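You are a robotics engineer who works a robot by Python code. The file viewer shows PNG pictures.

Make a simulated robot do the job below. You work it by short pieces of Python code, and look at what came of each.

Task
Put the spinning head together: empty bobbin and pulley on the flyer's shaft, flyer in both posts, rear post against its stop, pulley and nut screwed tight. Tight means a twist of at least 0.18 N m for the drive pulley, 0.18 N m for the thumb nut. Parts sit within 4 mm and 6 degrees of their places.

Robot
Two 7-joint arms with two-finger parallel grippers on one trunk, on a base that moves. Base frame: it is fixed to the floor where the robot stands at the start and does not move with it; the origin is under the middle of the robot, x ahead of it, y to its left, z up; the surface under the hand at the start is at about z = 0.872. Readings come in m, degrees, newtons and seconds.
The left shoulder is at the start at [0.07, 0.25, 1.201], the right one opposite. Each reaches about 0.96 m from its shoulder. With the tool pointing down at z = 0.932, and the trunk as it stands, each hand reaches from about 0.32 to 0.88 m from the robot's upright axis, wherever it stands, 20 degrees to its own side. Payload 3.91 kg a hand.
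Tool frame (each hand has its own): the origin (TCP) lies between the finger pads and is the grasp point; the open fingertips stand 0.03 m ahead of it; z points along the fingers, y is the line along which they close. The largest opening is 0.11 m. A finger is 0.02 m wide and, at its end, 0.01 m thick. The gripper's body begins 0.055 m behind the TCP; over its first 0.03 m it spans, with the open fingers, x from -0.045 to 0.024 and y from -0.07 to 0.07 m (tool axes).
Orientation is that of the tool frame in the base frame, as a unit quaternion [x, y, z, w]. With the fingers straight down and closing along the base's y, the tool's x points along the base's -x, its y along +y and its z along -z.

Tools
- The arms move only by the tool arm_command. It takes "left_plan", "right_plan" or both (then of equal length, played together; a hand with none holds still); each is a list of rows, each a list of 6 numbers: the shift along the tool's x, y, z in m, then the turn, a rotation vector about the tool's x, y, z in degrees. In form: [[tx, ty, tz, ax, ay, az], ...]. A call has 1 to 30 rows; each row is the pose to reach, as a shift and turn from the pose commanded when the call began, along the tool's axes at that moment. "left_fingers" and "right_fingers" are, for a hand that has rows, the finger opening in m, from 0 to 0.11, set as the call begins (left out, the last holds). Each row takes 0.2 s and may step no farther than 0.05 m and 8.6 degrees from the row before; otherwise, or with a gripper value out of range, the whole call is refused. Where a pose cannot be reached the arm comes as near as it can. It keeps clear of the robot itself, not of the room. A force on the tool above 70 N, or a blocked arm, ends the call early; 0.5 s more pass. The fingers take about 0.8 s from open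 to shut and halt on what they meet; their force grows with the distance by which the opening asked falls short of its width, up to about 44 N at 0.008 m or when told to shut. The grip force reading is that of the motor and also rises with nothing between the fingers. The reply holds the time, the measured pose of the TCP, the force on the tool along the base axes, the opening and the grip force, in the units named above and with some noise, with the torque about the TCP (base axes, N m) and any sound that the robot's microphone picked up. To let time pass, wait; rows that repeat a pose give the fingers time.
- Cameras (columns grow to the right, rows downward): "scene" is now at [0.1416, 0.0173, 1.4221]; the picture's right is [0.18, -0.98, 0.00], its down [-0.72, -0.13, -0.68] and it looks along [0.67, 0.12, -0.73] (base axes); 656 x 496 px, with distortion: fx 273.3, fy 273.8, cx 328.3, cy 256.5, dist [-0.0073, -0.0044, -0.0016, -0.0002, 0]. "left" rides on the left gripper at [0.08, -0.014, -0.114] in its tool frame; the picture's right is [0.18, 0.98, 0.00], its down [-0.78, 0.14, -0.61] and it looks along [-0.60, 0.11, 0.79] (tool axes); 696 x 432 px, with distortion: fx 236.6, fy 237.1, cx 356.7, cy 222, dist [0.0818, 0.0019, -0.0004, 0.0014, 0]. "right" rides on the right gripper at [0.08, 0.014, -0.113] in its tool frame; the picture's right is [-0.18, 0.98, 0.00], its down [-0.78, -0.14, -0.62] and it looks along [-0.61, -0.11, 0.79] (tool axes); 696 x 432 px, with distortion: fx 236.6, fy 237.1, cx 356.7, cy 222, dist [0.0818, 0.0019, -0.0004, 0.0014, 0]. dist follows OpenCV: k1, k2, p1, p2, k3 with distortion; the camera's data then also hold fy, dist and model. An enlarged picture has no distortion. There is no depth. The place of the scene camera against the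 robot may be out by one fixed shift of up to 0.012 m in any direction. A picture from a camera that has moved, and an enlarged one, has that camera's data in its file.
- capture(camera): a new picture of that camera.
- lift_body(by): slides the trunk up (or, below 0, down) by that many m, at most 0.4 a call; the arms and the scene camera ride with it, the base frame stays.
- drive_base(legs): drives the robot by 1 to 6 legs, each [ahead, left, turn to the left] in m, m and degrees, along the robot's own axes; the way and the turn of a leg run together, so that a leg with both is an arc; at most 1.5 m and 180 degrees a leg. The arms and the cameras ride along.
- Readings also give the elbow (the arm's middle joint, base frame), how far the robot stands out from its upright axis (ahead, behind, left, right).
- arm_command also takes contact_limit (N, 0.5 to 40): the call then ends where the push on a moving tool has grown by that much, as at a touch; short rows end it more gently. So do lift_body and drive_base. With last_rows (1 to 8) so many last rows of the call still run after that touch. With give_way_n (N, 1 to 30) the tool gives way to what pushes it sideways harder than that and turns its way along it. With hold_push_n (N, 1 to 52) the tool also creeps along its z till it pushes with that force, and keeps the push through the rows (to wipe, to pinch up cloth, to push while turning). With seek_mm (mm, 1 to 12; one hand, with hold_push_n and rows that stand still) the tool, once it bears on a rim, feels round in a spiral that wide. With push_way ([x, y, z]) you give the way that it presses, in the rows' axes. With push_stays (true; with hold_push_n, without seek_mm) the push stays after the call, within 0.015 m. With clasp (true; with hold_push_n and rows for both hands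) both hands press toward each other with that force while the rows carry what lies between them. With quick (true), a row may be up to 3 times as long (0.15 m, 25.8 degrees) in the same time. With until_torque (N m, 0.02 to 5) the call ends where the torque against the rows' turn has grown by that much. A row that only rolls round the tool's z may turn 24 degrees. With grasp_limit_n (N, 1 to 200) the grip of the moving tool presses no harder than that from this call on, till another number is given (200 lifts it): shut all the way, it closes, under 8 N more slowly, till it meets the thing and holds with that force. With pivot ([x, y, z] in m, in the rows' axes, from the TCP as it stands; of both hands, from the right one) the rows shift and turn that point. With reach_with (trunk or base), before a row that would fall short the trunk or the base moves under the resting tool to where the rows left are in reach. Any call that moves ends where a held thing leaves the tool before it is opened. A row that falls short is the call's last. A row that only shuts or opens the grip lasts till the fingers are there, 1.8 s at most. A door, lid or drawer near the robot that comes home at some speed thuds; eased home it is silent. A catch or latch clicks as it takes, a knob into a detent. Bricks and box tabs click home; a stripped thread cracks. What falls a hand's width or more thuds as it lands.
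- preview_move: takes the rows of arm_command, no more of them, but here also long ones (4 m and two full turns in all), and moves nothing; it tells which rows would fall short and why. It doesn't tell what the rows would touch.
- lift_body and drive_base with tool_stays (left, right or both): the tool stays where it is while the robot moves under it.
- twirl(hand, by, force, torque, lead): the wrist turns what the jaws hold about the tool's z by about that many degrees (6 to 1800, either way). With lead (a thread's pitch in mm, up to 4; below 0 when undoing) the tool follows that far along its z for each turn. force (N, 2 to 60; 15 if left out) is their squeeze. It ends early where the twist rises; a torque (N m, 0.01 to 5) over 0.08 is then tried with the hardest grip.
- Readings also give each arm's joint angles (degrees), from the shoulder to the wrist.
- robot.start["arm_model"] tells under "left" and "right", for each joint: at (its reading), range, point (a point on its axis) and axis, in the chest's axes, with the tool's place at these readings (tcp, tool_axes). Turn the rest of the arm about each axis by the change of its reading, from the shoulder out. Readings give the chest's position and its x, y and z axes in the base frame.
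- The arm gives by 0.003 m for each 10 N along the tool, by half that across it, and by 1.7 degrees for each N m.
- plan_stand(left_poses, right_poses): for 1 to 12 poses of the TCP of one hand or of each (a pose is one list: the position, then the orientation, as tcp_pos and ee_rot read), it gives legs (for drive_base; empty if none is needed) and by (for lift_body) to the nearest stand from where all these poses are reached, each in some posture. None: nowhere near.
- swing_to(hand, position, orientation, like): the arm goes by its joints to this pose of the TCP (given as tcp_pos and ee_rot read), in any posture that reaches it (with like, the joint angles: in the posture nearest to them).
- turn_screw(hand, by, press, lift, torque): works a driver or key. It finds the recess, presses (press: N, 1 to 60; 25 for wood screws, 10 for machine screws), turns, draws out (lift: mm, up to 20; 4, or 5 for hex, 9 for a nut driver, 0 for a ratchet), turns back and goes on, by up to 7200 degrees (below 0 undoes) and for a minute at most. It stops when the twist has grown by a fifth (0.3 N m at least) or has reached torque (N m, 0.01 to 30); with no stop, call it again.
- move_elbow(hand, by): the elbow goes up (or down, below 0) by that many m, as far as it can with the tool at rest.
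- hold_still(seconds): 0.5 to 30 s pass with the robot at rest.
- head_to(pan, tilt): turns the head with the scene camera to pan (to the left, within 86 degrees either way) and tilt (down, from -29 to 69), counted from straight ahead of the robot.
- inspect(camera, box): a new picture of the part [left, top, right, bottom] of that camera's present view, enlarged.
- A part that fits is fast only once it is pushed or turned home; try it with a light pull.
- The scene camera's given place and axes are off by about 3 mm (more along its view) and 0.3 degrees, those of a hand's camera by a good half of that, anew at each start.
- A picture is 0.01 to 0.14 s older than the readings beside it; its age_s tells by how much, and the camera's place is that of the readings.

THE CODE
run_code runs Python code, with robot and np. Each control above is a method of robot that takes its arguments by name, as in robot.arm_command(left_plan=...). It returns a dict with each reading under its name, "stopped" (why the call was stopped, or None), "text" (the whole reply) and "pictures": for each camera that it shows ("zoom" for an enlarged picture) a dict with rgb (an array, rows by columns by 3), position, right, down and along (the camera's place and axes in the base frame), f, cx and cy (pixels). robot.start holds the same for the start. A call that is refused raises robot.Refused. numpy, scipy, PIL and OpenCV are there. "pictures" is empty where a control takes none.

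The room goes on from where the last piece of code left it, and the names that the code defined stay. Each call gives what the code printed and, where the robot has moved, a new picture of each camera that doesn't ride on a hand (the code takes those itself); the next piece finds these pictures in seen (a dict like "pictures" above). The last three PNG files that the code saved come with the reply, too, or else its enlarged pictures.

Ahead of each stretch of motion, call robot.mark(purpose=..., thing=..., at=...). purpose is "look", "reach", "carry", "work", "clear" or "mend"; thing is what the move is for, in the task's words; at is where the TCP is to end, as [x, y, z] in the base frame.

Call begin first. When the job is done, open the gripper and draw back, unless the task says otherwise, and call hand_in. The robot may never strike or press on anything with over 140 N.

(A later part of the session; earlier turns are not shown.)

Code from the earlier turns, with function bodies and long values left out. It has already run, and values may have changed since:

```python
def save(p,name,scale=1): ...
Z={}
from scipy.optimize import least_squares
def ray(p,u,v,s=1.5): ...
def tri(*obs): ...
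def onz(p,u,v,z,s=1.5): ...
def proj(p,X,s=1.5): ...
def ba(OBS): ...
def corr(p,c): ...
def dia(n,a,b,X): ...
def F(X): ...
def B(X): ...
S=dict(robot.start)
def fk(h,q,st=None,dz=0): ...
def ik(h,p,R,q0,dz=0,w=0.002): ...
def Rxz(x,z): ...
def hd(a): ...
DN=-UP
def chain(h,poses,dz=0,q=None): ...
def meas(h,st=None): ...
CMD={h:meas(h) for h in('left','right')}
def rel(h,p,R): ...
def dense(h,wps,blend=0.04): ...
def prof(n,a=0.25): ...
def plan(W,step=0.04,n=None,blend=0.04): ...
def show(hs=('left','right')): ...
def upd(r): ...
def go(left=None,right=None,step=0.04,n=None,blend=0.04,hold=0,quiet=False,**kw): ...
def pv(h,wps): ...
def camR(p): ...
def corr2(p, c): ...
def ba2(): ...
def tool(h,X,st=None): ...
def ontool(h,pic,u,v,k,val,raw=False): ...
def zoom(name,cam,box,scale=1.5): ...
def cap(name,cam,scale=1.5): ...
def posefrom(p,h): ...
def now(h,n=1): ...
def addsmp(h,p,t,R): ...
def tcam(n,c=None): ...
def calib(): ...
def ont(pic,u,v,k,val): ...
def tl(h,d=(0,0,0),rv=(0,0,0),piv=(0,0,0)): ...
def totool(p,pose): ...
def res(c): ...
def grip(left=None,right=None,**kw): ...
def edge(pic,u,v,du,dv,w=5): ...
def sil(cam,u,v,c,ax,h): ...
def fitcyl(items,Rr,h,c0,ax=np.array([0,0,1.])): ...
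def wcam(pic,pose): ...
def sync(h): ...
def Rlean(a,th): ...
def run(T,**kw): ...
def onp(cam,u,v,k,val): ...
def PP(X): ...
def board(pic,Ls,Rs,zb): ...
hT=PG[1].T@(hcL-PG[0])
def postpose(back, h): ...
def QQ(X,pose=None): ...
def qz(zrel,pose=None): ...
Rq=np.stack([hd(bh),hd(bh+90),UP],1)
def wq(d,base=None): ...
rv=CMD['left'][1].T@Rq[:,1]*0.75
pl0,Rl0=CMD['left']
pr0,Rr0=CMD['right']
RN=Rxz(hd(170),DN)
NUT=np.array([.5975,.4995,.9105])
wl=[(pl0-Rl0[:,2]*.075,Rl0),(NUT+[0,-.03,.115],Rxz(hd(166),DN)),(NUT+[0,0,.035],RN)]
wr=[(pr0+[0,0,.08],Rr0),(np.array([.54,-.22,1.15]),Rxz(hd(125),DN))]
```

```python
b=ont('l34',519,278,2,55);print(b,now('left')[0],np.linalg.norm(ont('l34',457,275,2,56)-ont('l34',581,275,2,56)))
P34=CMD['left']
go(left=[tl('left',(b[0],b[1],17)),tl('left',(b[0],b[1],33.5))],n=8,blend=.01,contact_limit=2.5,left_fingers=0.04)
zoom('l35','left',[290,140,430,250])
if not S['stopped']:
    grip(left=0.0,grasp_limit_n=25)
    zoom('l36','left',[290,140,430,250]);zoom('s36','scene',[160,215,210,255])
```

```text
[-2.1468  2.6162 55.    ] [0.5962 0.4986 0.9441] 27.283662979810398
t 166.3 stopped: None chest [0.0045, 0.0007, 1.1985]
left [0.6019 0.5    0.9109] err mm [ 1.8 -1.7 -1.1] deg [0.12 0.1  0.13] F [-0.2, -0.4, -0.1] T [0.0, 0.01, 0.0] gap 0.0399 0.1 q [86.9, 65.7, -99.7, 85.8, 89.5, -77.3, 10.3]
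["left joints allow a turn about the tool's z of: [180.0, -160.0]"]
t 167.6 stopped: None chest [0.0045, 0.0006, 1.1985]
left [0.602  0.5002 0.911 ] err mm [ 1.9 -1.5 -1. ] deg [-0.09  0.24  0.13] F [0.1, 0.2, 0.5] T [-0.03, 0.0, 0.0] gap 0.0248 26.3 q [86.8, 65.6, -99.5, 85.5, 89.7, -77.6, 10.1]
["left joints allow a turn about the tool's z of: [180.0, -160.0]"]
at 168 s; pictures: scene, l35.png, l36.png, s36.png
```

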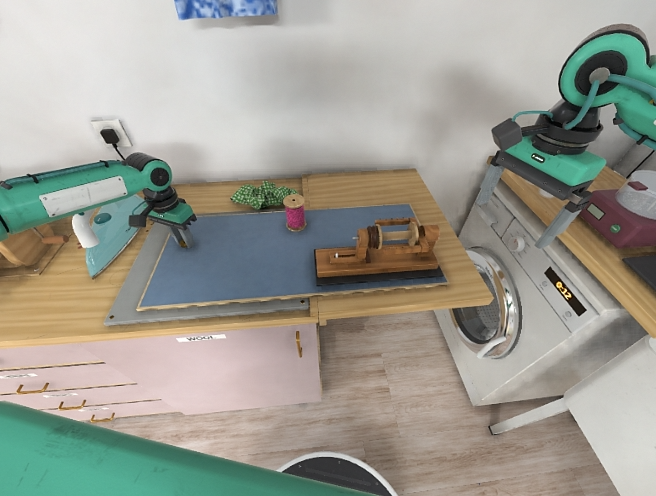

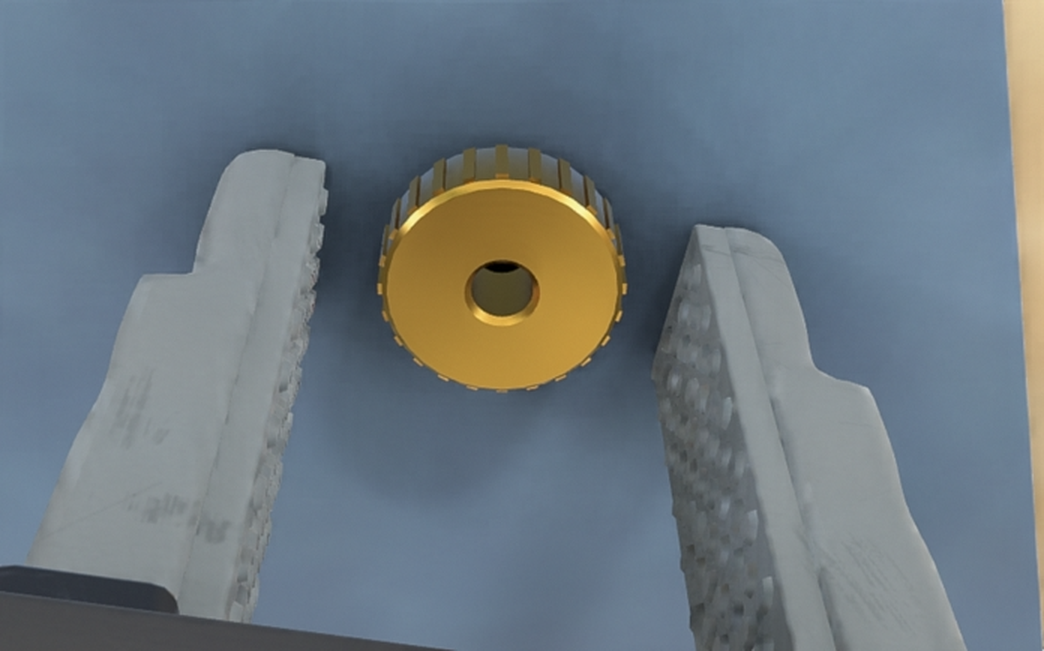

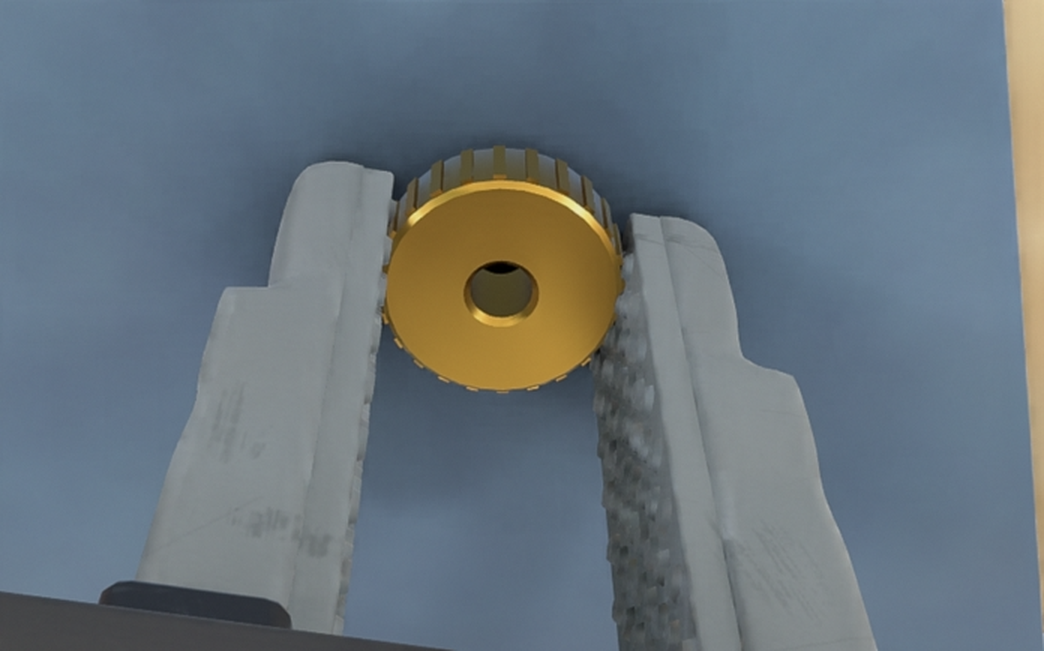

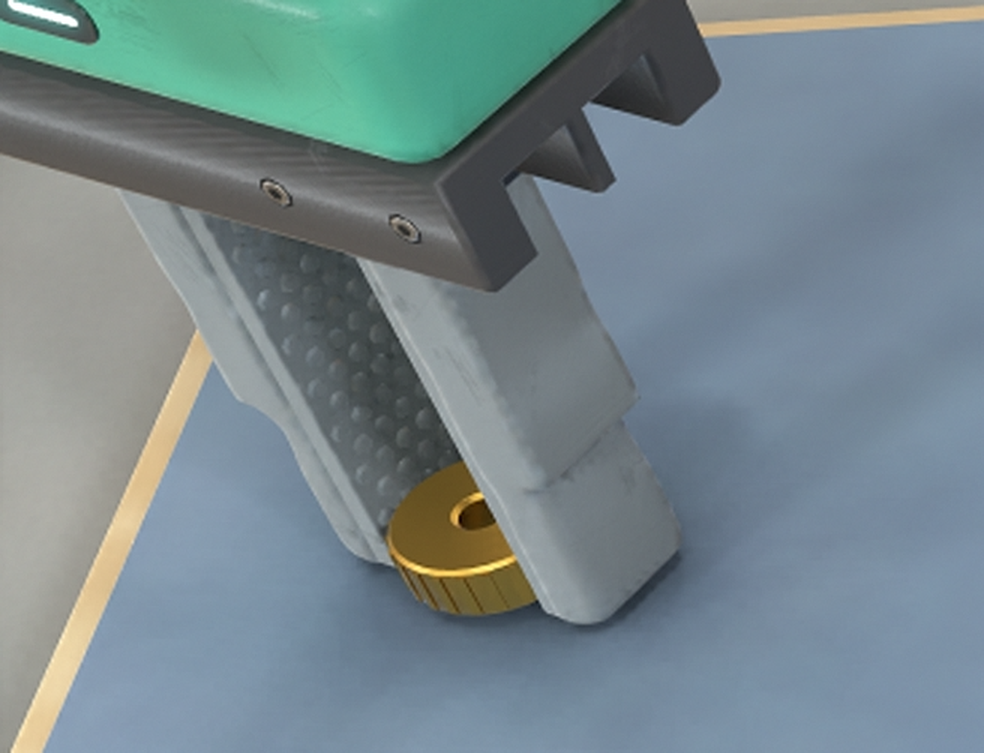

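```python
for z in(20,21,22,23): print(ont('l36',501,294,2,z),np.linalg.norm(ont('l36',386,290,2,z+.5)-ont('l36',618,290,2,z+.5)))
RS=Rxz(hd(214),DN)
ST_=np.array([.598,.0797,.9315]);pS=ST_-hd(214)*.014+[0,0,.044]
robot.mark(purpose='carry',thing='thumb nut onto the stud',at=[.598,.0797,.954])
pl0,Rl0=CMD['left']
go(left=[(pl0+[0,0,.085],Rl0),(pS+[0,.05,.02],Rxz(hd(210),DN)),(pS,RS)],step=.03,blend=.05)
zoom('l37','left',[290,125,430,235]);zoom('s37','scene',[312,222,372,272]);cap('r37','right')
```

```text
[ 2.2157 -0.0443 20.    ] 24.961445719011333
[ 1.643   0.0594 21.    ] 25.14912744406689
[ 1.0702  0.1631 22.    ] 25.336809169122443
[ 0.4975  0.2667 23.    ] 25.524490894177998
t 173.0 stopped: None chest [0.0055, -0.0005, 1.1971]
left [0.6089 0.0869 0.9733] err mm [-0.7 -0.6 -2.2] deg [ 0.01  0.36 -0.17] F [0.0, -0.5, -0.6] T [0.02, -0.01, 0.01] gap 0.0248 26.0 q [92.7, 27.1, -98.4, 92.8, 92.1, -82.7, 99.2]
["left joints allow a turn about the tool's z of: [270.0, -70.0]"]
at 173 s; pictures: scene, l37.png, s37.png, r37.png
```

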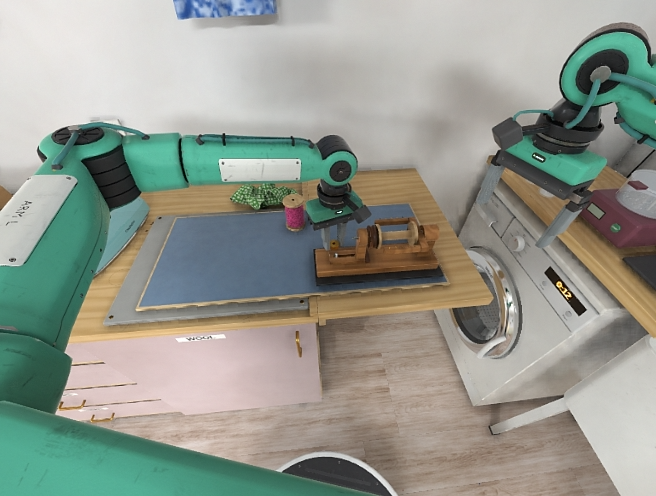

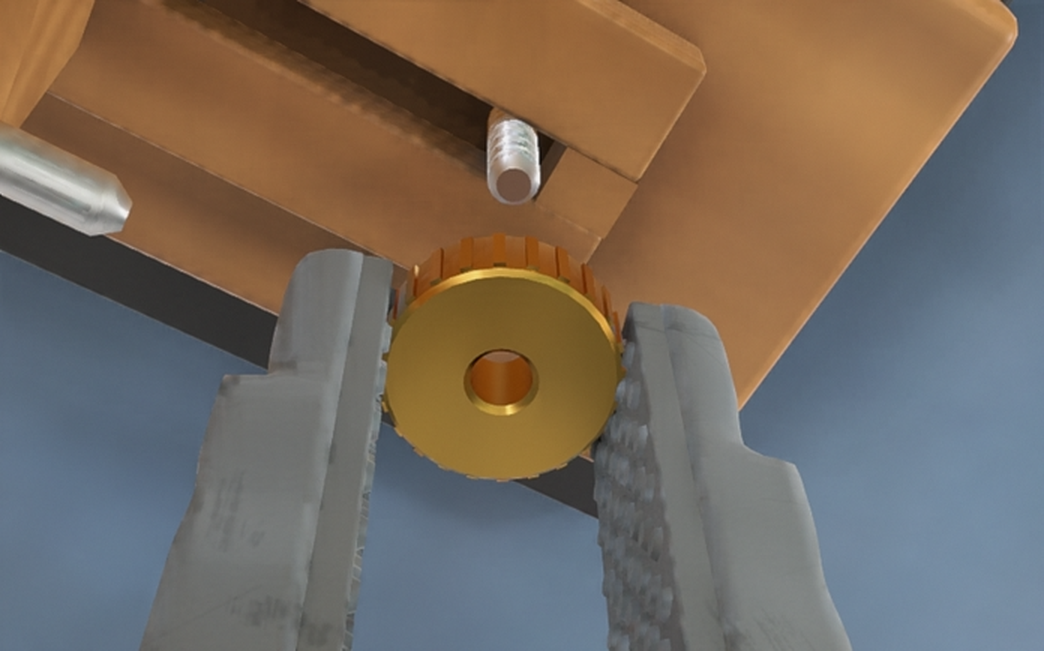

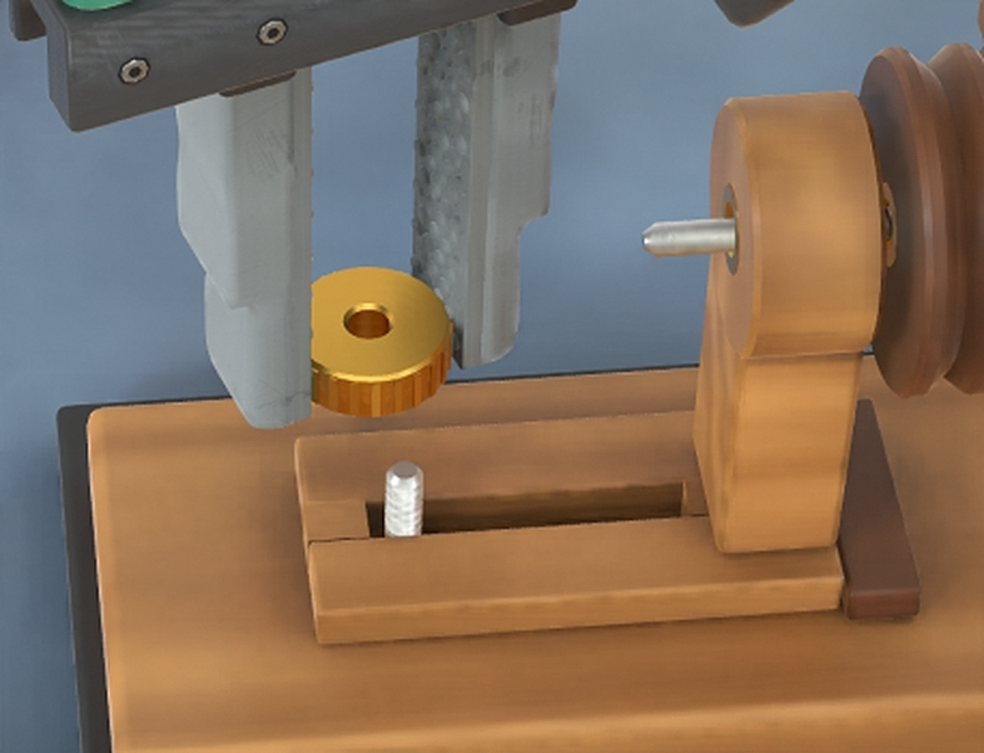

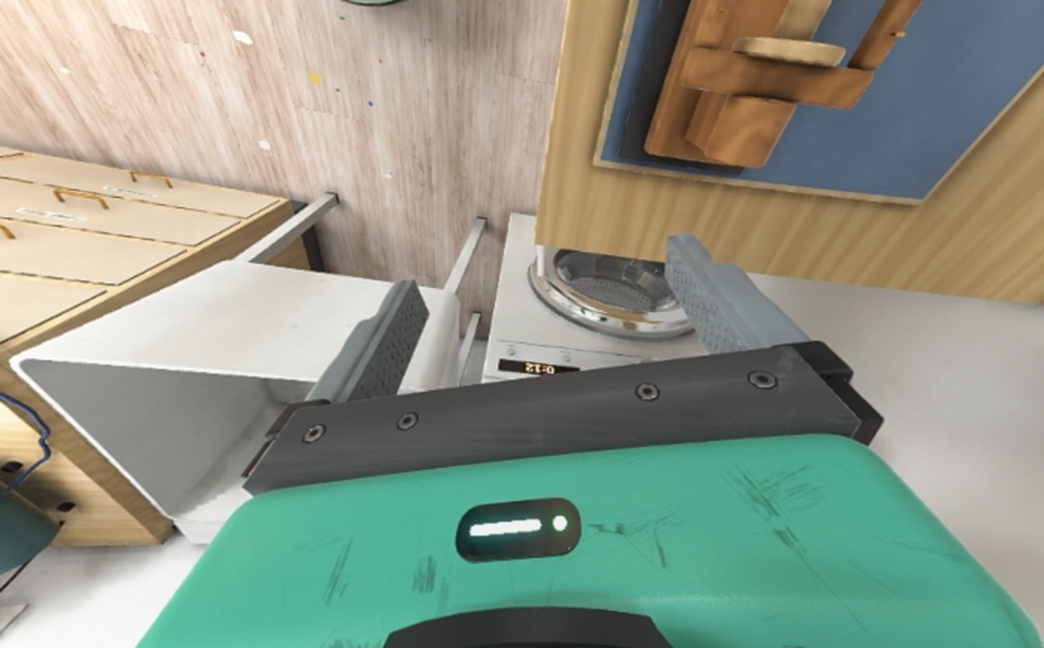

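```python
hole=ont('l37',501,382,2,22)
sc=totool(Z['s37'],CMD['left']);o,d=ray(sc,367,321);off=(hole/1000-o)-d*((hole/1000-o)@d);sc['position']=sc['position']+off
X,e=tri((tcam('l37'),513,186),(sc,404,469));print(hole,X*1000,e,off*1000)
Xt,e=tri((tcam('l37'),126,217),(sc,644,241));print('tip',Xt*1000,e,np.linalg.norm((Xt-X)[:2]))
d=X*1000-np.array([hole[0],hole[1],30.7])
if np.linalg.norm(X*1000-[14,0,43])<4:
    go(left=[tl('left',d-[0,0,6]),tl('left',d-[0,0,2.5])],n=5,blend=.005)
    N0=CMD['left']
    r=upd(robot.arm_command(left_plan=[[0,0,.001*i,0,0,0] for i in (1,2,3,4,5,6.2,7.4,8.6,9.6,10.6,11.6,12.6,13.6,14.6,15.6)],contact_limit=2.5))
    show(('left',));print(tool('left',now('left')[0],{'left':N0}),tool('left',meas('left')[0],{'left':N0}))
zoom('l38','left',[290,125,430,235]);zoom('s38','scene',[312,222,372,272])
```

```text
[ 1.0694  0.1643 22.    ] [14.0181 -0.7555 44.1883] [0.0972 0.0972] [0.6443 0.057  0.6201]
tip [ 24.7152 -35.5514  -2.1516] [0.0683 0.0683] 0.0364029885256448
t 174.3 stopped: None chest [0.0055, -0.0006, 1.1971]
left [0.6008 0.0778 0.9631] err mm [ 1.4 -1.7 -1.4] deg [ 0.01  0.36 -0.17] F [0.0, 0.0, 0.4] T [0.01, -0.03, 0.04] gap 0.0248 26.4 q [91.8, 26.4, -98.6, 93.8, 91.3, -82.1, 101.0]
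["left joints allow a turn about the tool's z of: [270.0, -70.0]"]
t 175.9 stopped: stopped in row 5 (left hand): the force on the tool changed by as much as was asked; the commanded pose now lies on the row's line, as far along as the tool got chest [0.0051, -0.0003, 1.1971]
left [0.6011 0.0811 0.9608] err mm [ 1.7  1.6 -3.7] deg [-0.02  0.47 -0.28] F [-0.9, 0.2, 0.0] T [0.02, 0.08, -0.02] gap 0.0248 25.7 q [91.6, 26.5, -98.7, 93.9, 91.1, -82.0, 101.0]
["left joints allow a turn about the tool's z of: [270.0, -70.0]", "stopped in row 5 (left hand): the force on the tool changed by as much as was asked; the commanded pose now lies on the row's line, as far along as the tool got"]
[-0.8513  0.0826  3.3787] [-2.3016  0.347   3.7117]
at 176 s; pictures: scene, l38.png, s38.png
```

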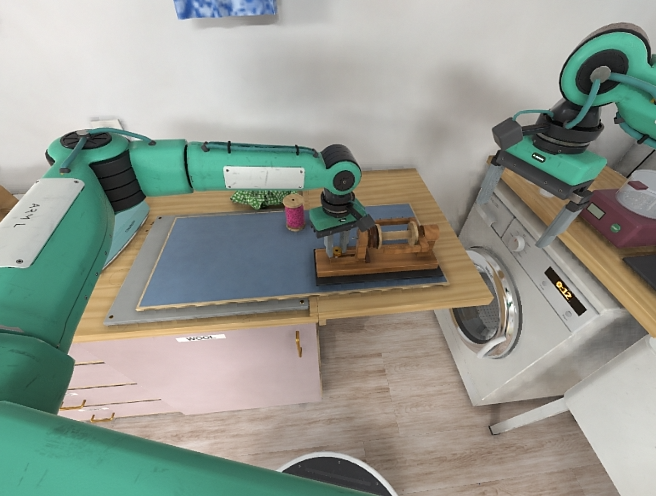

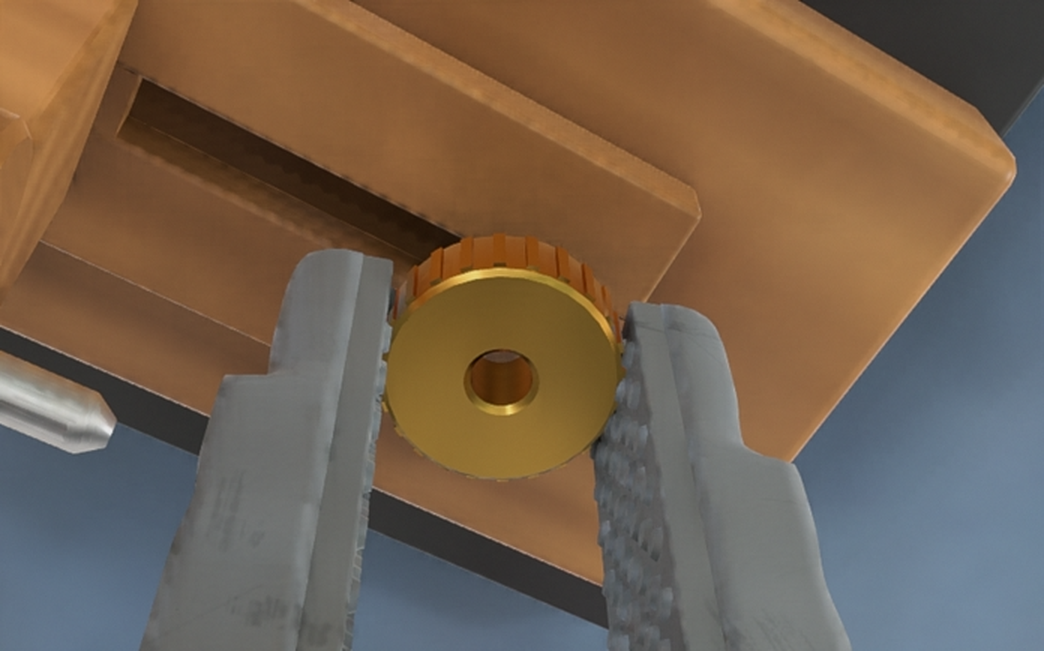

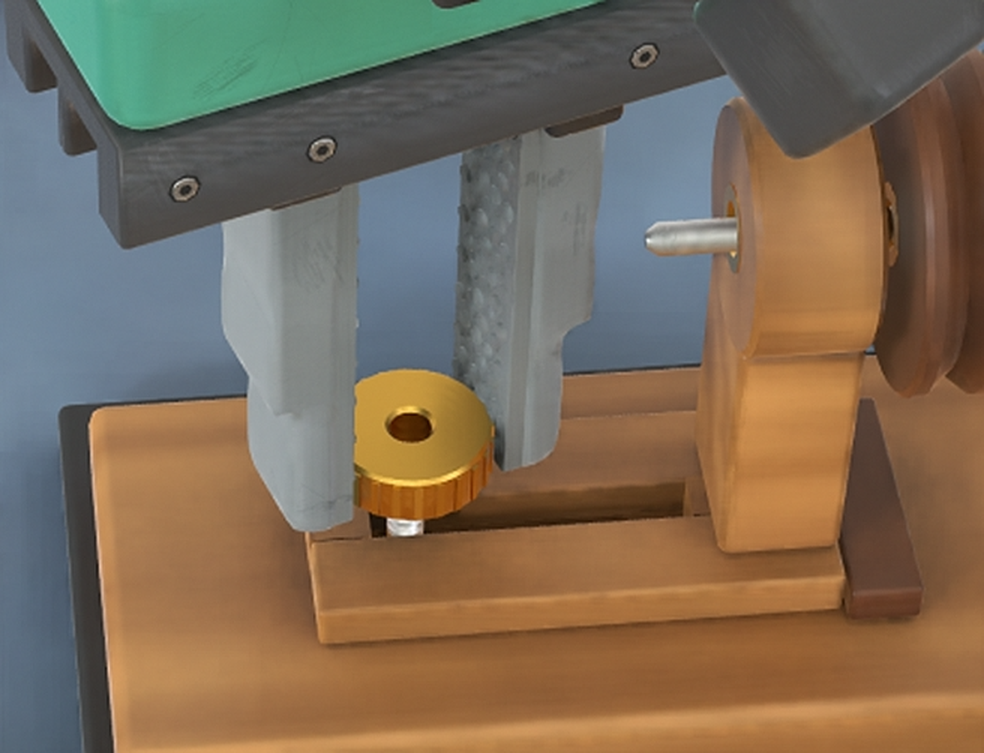

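```python
STUDT=X*1000;TIPT=Xt*1000
F37=[ont('l37',706,69,2,STUDT[2]+13),ont('l37',1017,32,2,STUDT[2]+22),TIPT]
def disp(pic,uvs):
    def res(t):
        r=[]
        for Xf,uv in zip(F37,uvs):
            o,d=ray(tcam(pic),*uv);r+=list(np.cross(Xf-t-o*1000,d))
        return r
    s=least_squares(res,np.zeros(3));return s.x,s.fun.round(2)
t,f=disp('l38',[(701,212),(1016,170),(110,436)]);print(t,f,'stud in tool',STUDT-t,'nut',hole)
o,d_=ray(sc,410-2,425);o*=1000;Y=hole+t;print('scene resid',(Y-o)-d_*((Y-o)@d_))
zoom('l38z','left',[340,175,376,201]);zoom('s38z','scene',[326,242,350,262])
```

```text
[12.6548 -1.4613 12.6482] [ 0.13  0.26 -0.01  0.14  0.17 -0.03 -0.15 -0.45 -0.19] stud in tool [ 1.3633  0.7058 31.5401] nut [ 1.0694  0.1643 22.    ]
scene resid [0.0686 0.107  0.1043]
at 176 s; pictures: l38z.png, s38z.png
```

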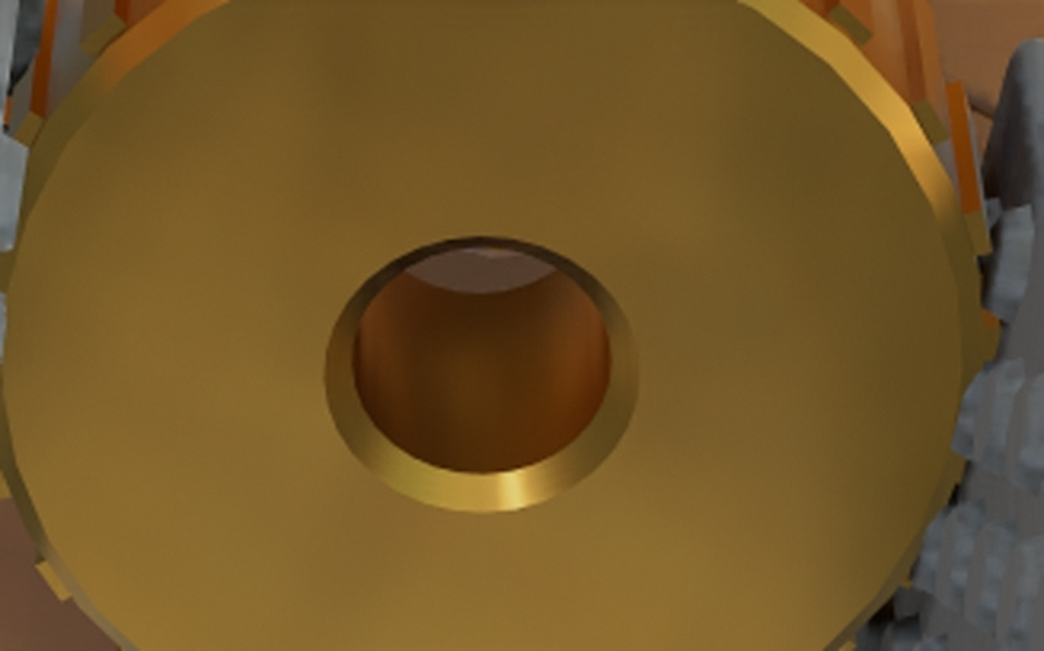

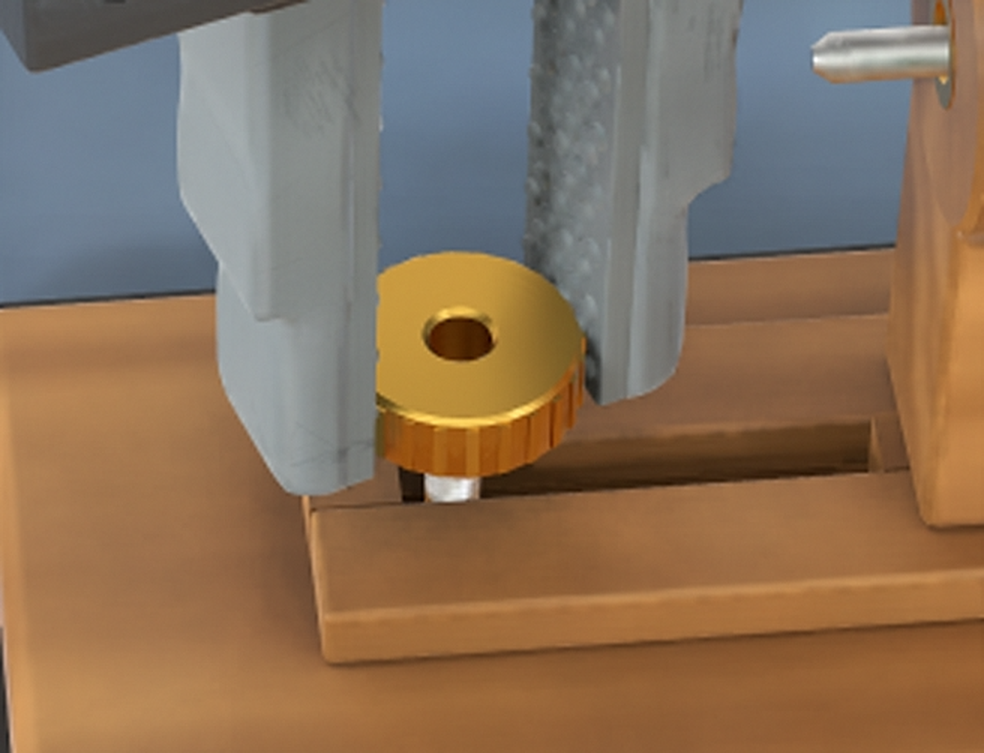

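```python
rows=[[.0003,.0005,0,0,0,0]]+[[.0003,.0005,.001*i,0,0,0] for i in (.7,1.5,2.4,3.4,4.4,5.4,6.4,7.4,8.4,9.4,10.4,11.4,12.4)]
r=upd(robot.arm_command(left_plan=rows,contact_limit=4))
show(('left',));print(tool('left',now('left')[0],{'left':N0}),tool('left',meas('left')[0],{'left':N0}))
zoom('l39','left',[290,125,430,235]);zoom('s39z','scene',[326,242,350,262]);zoom('l39z','left',[340,175,376,201])
```

```text
t 178.4 stopped: stopped in row 10 (left hand): the force on the tool changed by as much as was asked; the commanded pose now lies on the row's line, as far along as the tool got chest [0.0052, -0.0006, 1.1972]
left [0.5996 0.081  0.9534] err mm [  0.2   1.5 -11.1] deg [ 0.01  0.36 -0.28] F [-1.3, -0.2, 0.2] T [-0.01, 0.04, 0.0] gap 0.0247 26.3 q [91.0, 26.6, -98.9, 94.0, 90.4, -81.4, 101.2]
["left joints allow a turn about the tool's z of: [270.0, -70.0]", "stopped in row 10 (left hand): the force on the tool changed by as much as was asked; the commanded pose now lies on the row's line, as far along as the tool got"]
[-1.0055  1.0399  9.9901] [-1.0021  1.1029 11.1117]
at 178 s; pictures: scene, l39.png, s39z.png, l39z.png
```

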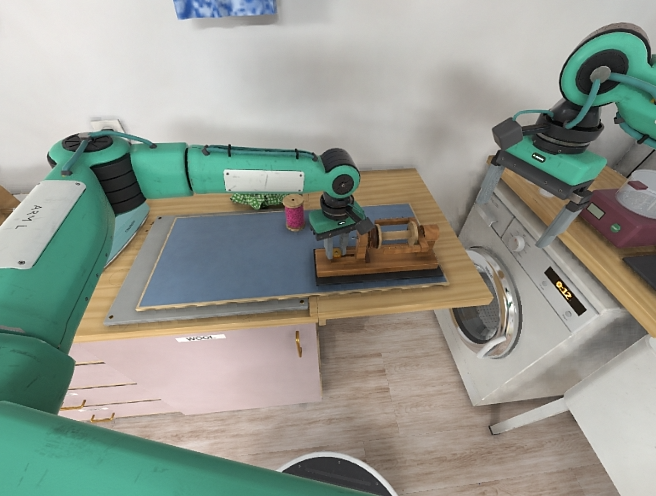

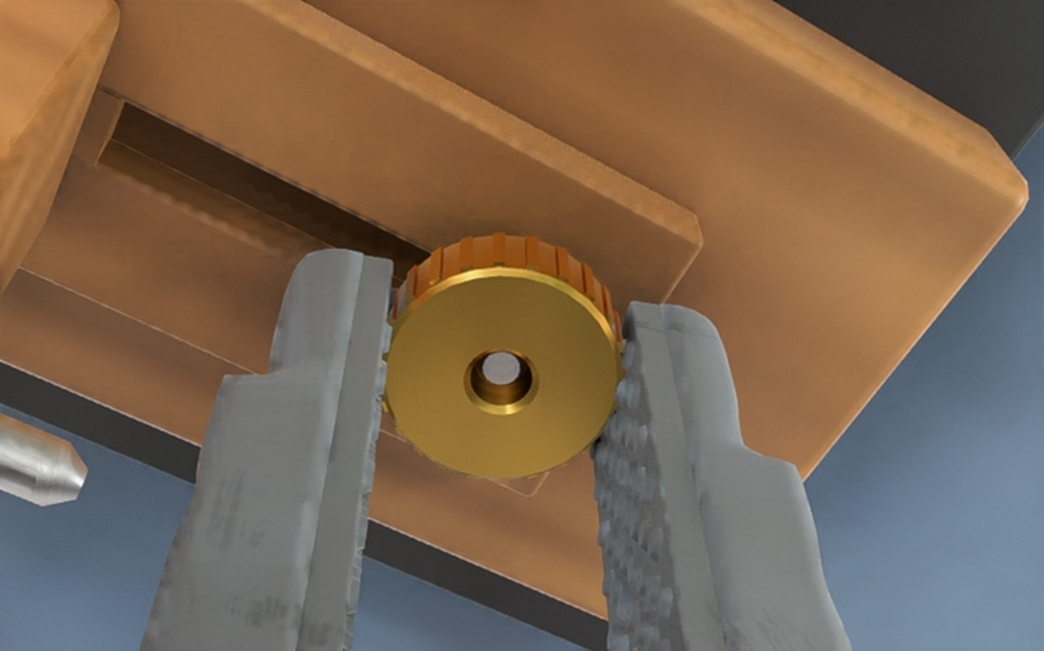

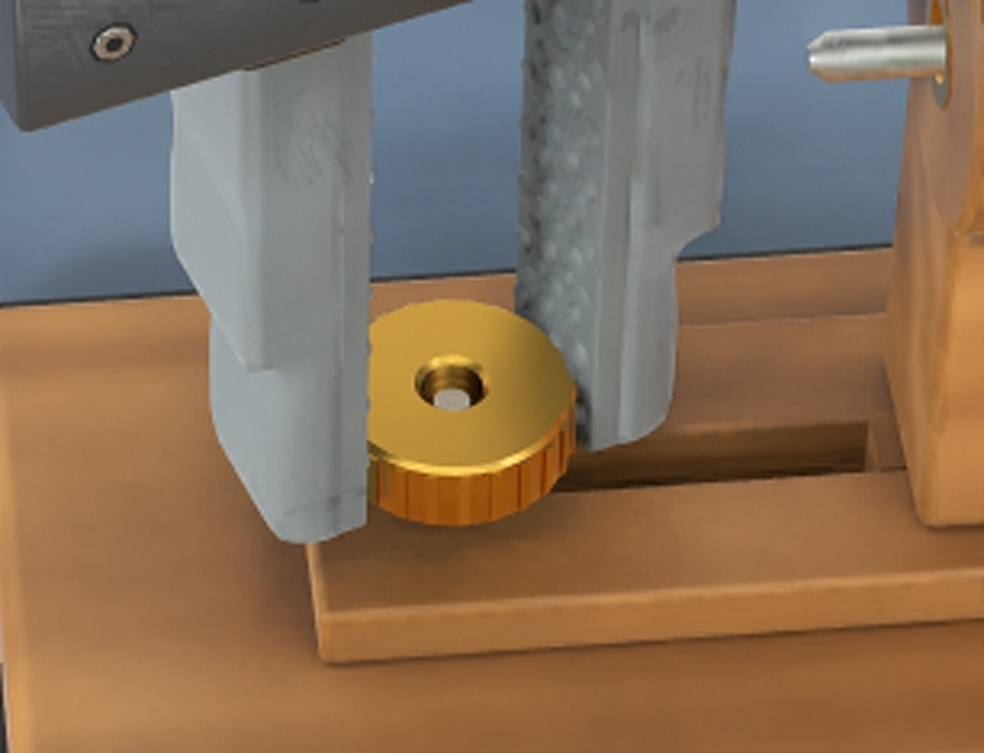

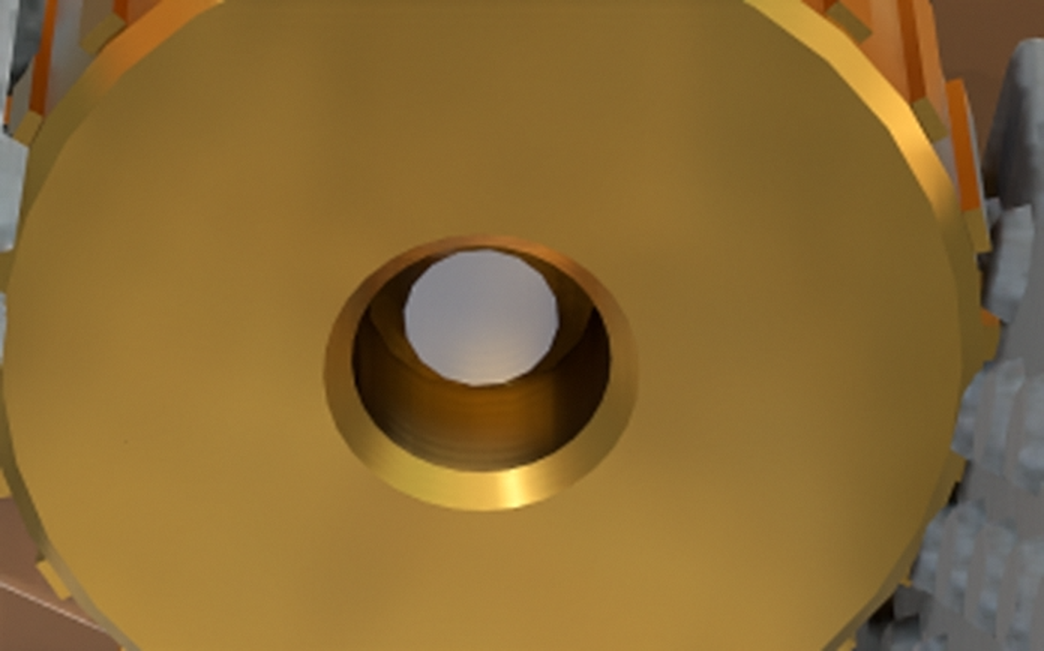

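```python
CMD['left']=N0;CMD['left']=tl('left',(.3,.5,9.3))
robot.mark(purpose='work',thing='thumb nut',at=[float(v) for v in CMD['left'][0]-[0,0,.006]])
def rollrows(ang,dz=0,dxy=(0,0),mx=23.5):
    n=max(2,int(np.ceil(abs(ang)/mx/.85)));f=prof(n,.15)
    return [[dxy[0]/1000*min(1,3*x),dxy[1]/1000*min(1,3*x),dz/1000*float(x),0,0,float(ang*x)] for x in f]
r=upd(robot.arm_command(left_plan=rollrows(240,1.3),pivot=[.0007,0,0],until_torque=.15,grasp_limit_n=15))
show(('left',))
zoom('l40','left',[290,125,430,235]);zoom('s40z','scene',[326,242,350,262]);zoom('l40z','left',[340,175,376,201])
```

```text
t 181.4 stopped: None chest [0.0045, 0.0006, 1.1982]
left [0.596 0.08  0.953] err mm [-2.9  0.2 -2.2] deg [  0.66   0.2  119.65] F [-5.3, 0.8, 1.9] T [-0.05, 0.19, 0.03] gap 0.0251 14.4 q [90.2, 26.6, -98.0, 94.4, 89.8, -82.3, -138.5]
["left joints allow a turn about the tool's z of: [30.0, -310.0]"]
at 181 s; pictures: scene, l40.png, s40z.png, l40z.png
```

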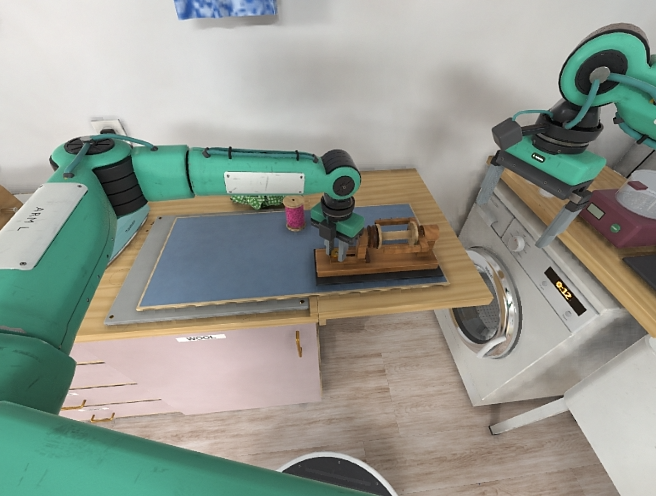

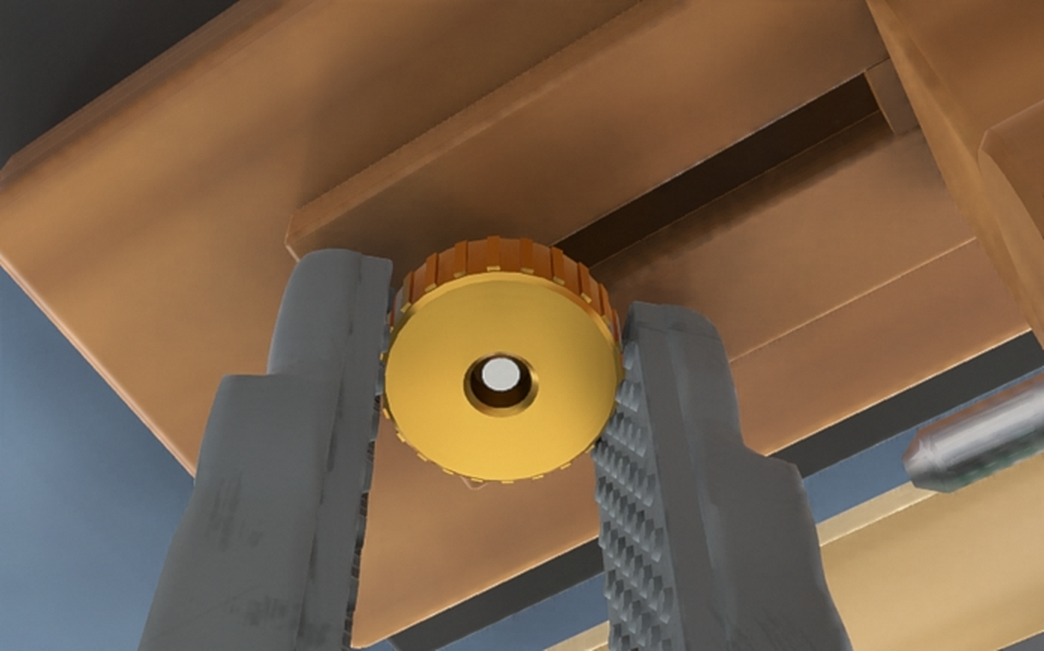

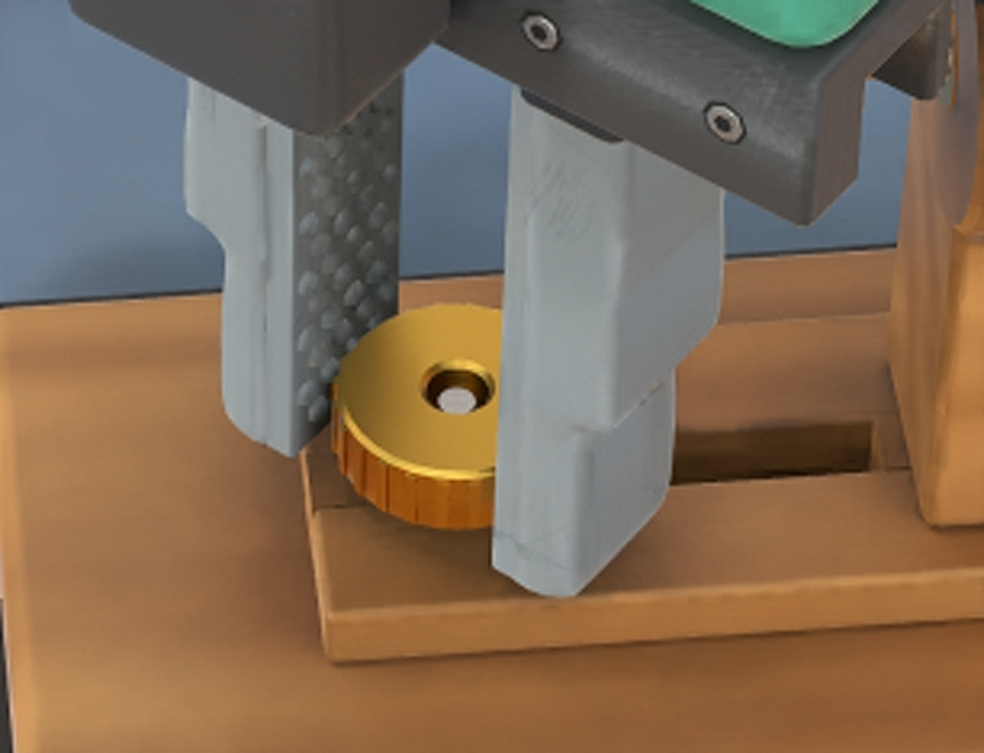

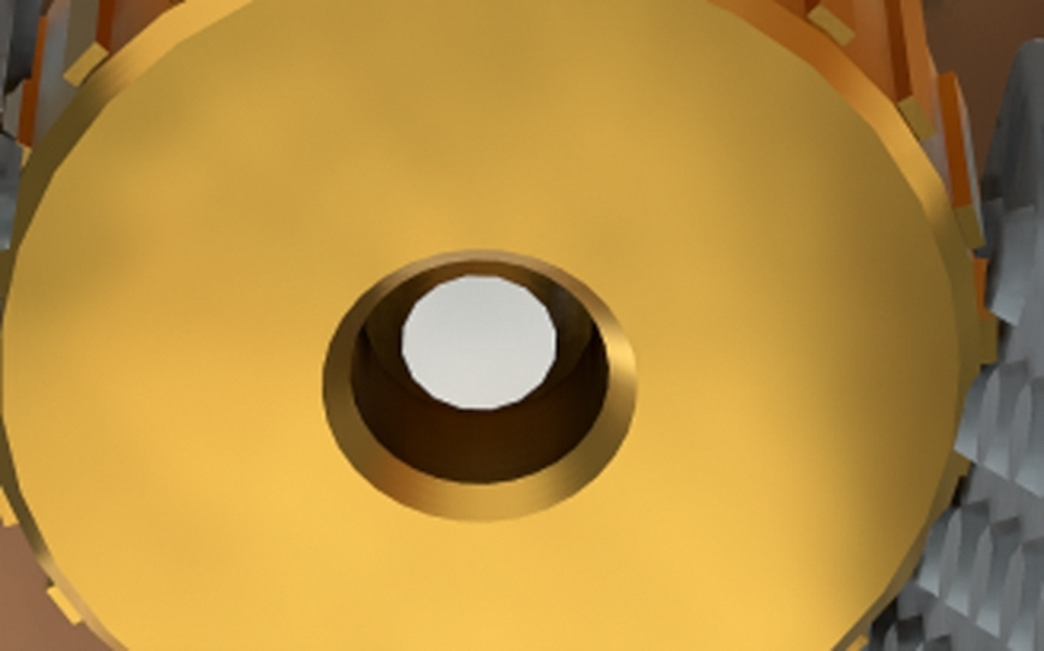

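```python
CMD['left']=tl('left',(0,0,1.3),(0,0,240),(.7,0,0))
def brief(tag):
    print(tag,S['time'],S['stopped'],'F',S['left_wrist_force'],'T',S['left_torque'],'gap',S['left_finger_gap'],'j7',S['left_joint angles'][6],[l for l in S['text'].split('\n') if 'sound' in l or 'heard' in l])
def back(ang,dw):
    upd(robot.arm_command(left_plan=[[0]*6],left_fingers=0.031))
    d=CMD['left'][1].T@np.array(dw)
    upd(robot.arm_command(left_plan=rollrows(-ang,d[2],d[:2])));brief('back')
    if S['stopped']: return False
    CMD['left']=tl('left',d,(0,0,-ang));return True
def fwd(ang,tq=.13,g=15,mx=23.5):
    upd(robot.arm_command(left_plan=[[0]*6],left_fingers=0.0,grasp_limit_n=g));brief('shut');f0=np.array(S['left_wrist_force'])
    upd(robot.arm_command(left_plan=rollrows(ang,ang/360,mx=mx),until_torque=tq));brief('turn');f1=np.array(S['left_wrist_force'])
    if S['stopped']: return None
    CMD['left']=tl('left',(0,0,ang/360),(0,0,ang));return (f0+f1)/2
dw=np.array([-.1,-.5,.3])
for k in range(3):
    if not back(240,dw): break
    zoom('l41_%d'%k,'left',[290,125,430,235])
    f=fwd(240)
    if f is None: break
    dw=np.clip(np.r_[f[:2]*.12,0],-.5,.5)
zoom('s41z','scene',[326,242,350,262]);zoom('l41z','left',[340,175,376,201])
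```

```text
back 186.3 None F [-0.7, 0.3, -0.1] T [0.01, 0.02, -0.02] gap 0.0306 j7 101.9 []
shut 187.3 None F [0.9, -0.9, -0.1] T [-0.04, -0.06, 0.0] gap 0.0255 j7 101.8 []
turn 190.3 None F [-2.9, -1.1, 0.2] T [-0.05, 0.08, 0.07] gap 0.0255 j7 -138.4 []
back 193.9 None F [0.5, 0.2, 0.5] T [0.01, -0.01, 0.0] gap 0.0309 j7 101.7 []
shut 194.8 None F [1.2, -0.4, -0.4] T [-0.09, -0.06, 0.01] gap 0.025 j7 101.6 []
turn 197.8 None F [-2.0, -1.2, 0.0] T [-0.12, 0.14, 0.04] gap 0.025 j7 -138.6 []
back 201.3 None F [0.1, 0.0, 0.1] T [-0.03, 0.0, -0.02] gap 0.0312 j7 101.8 []
shut 202.3 None F [1.4, 0.1, 0.0] T [-0.09, -0.13, -0.03] gap 0.0249 j7 101.6 []
turn 205.4 None F [-1.8, -0.8, -0.7] T [-0.03, 0.01, 0.04] gap 0.0249 j7 -138.8 []
at 205 s; pictures: scene, l41_2.png, s41z.png, l41z.png
```

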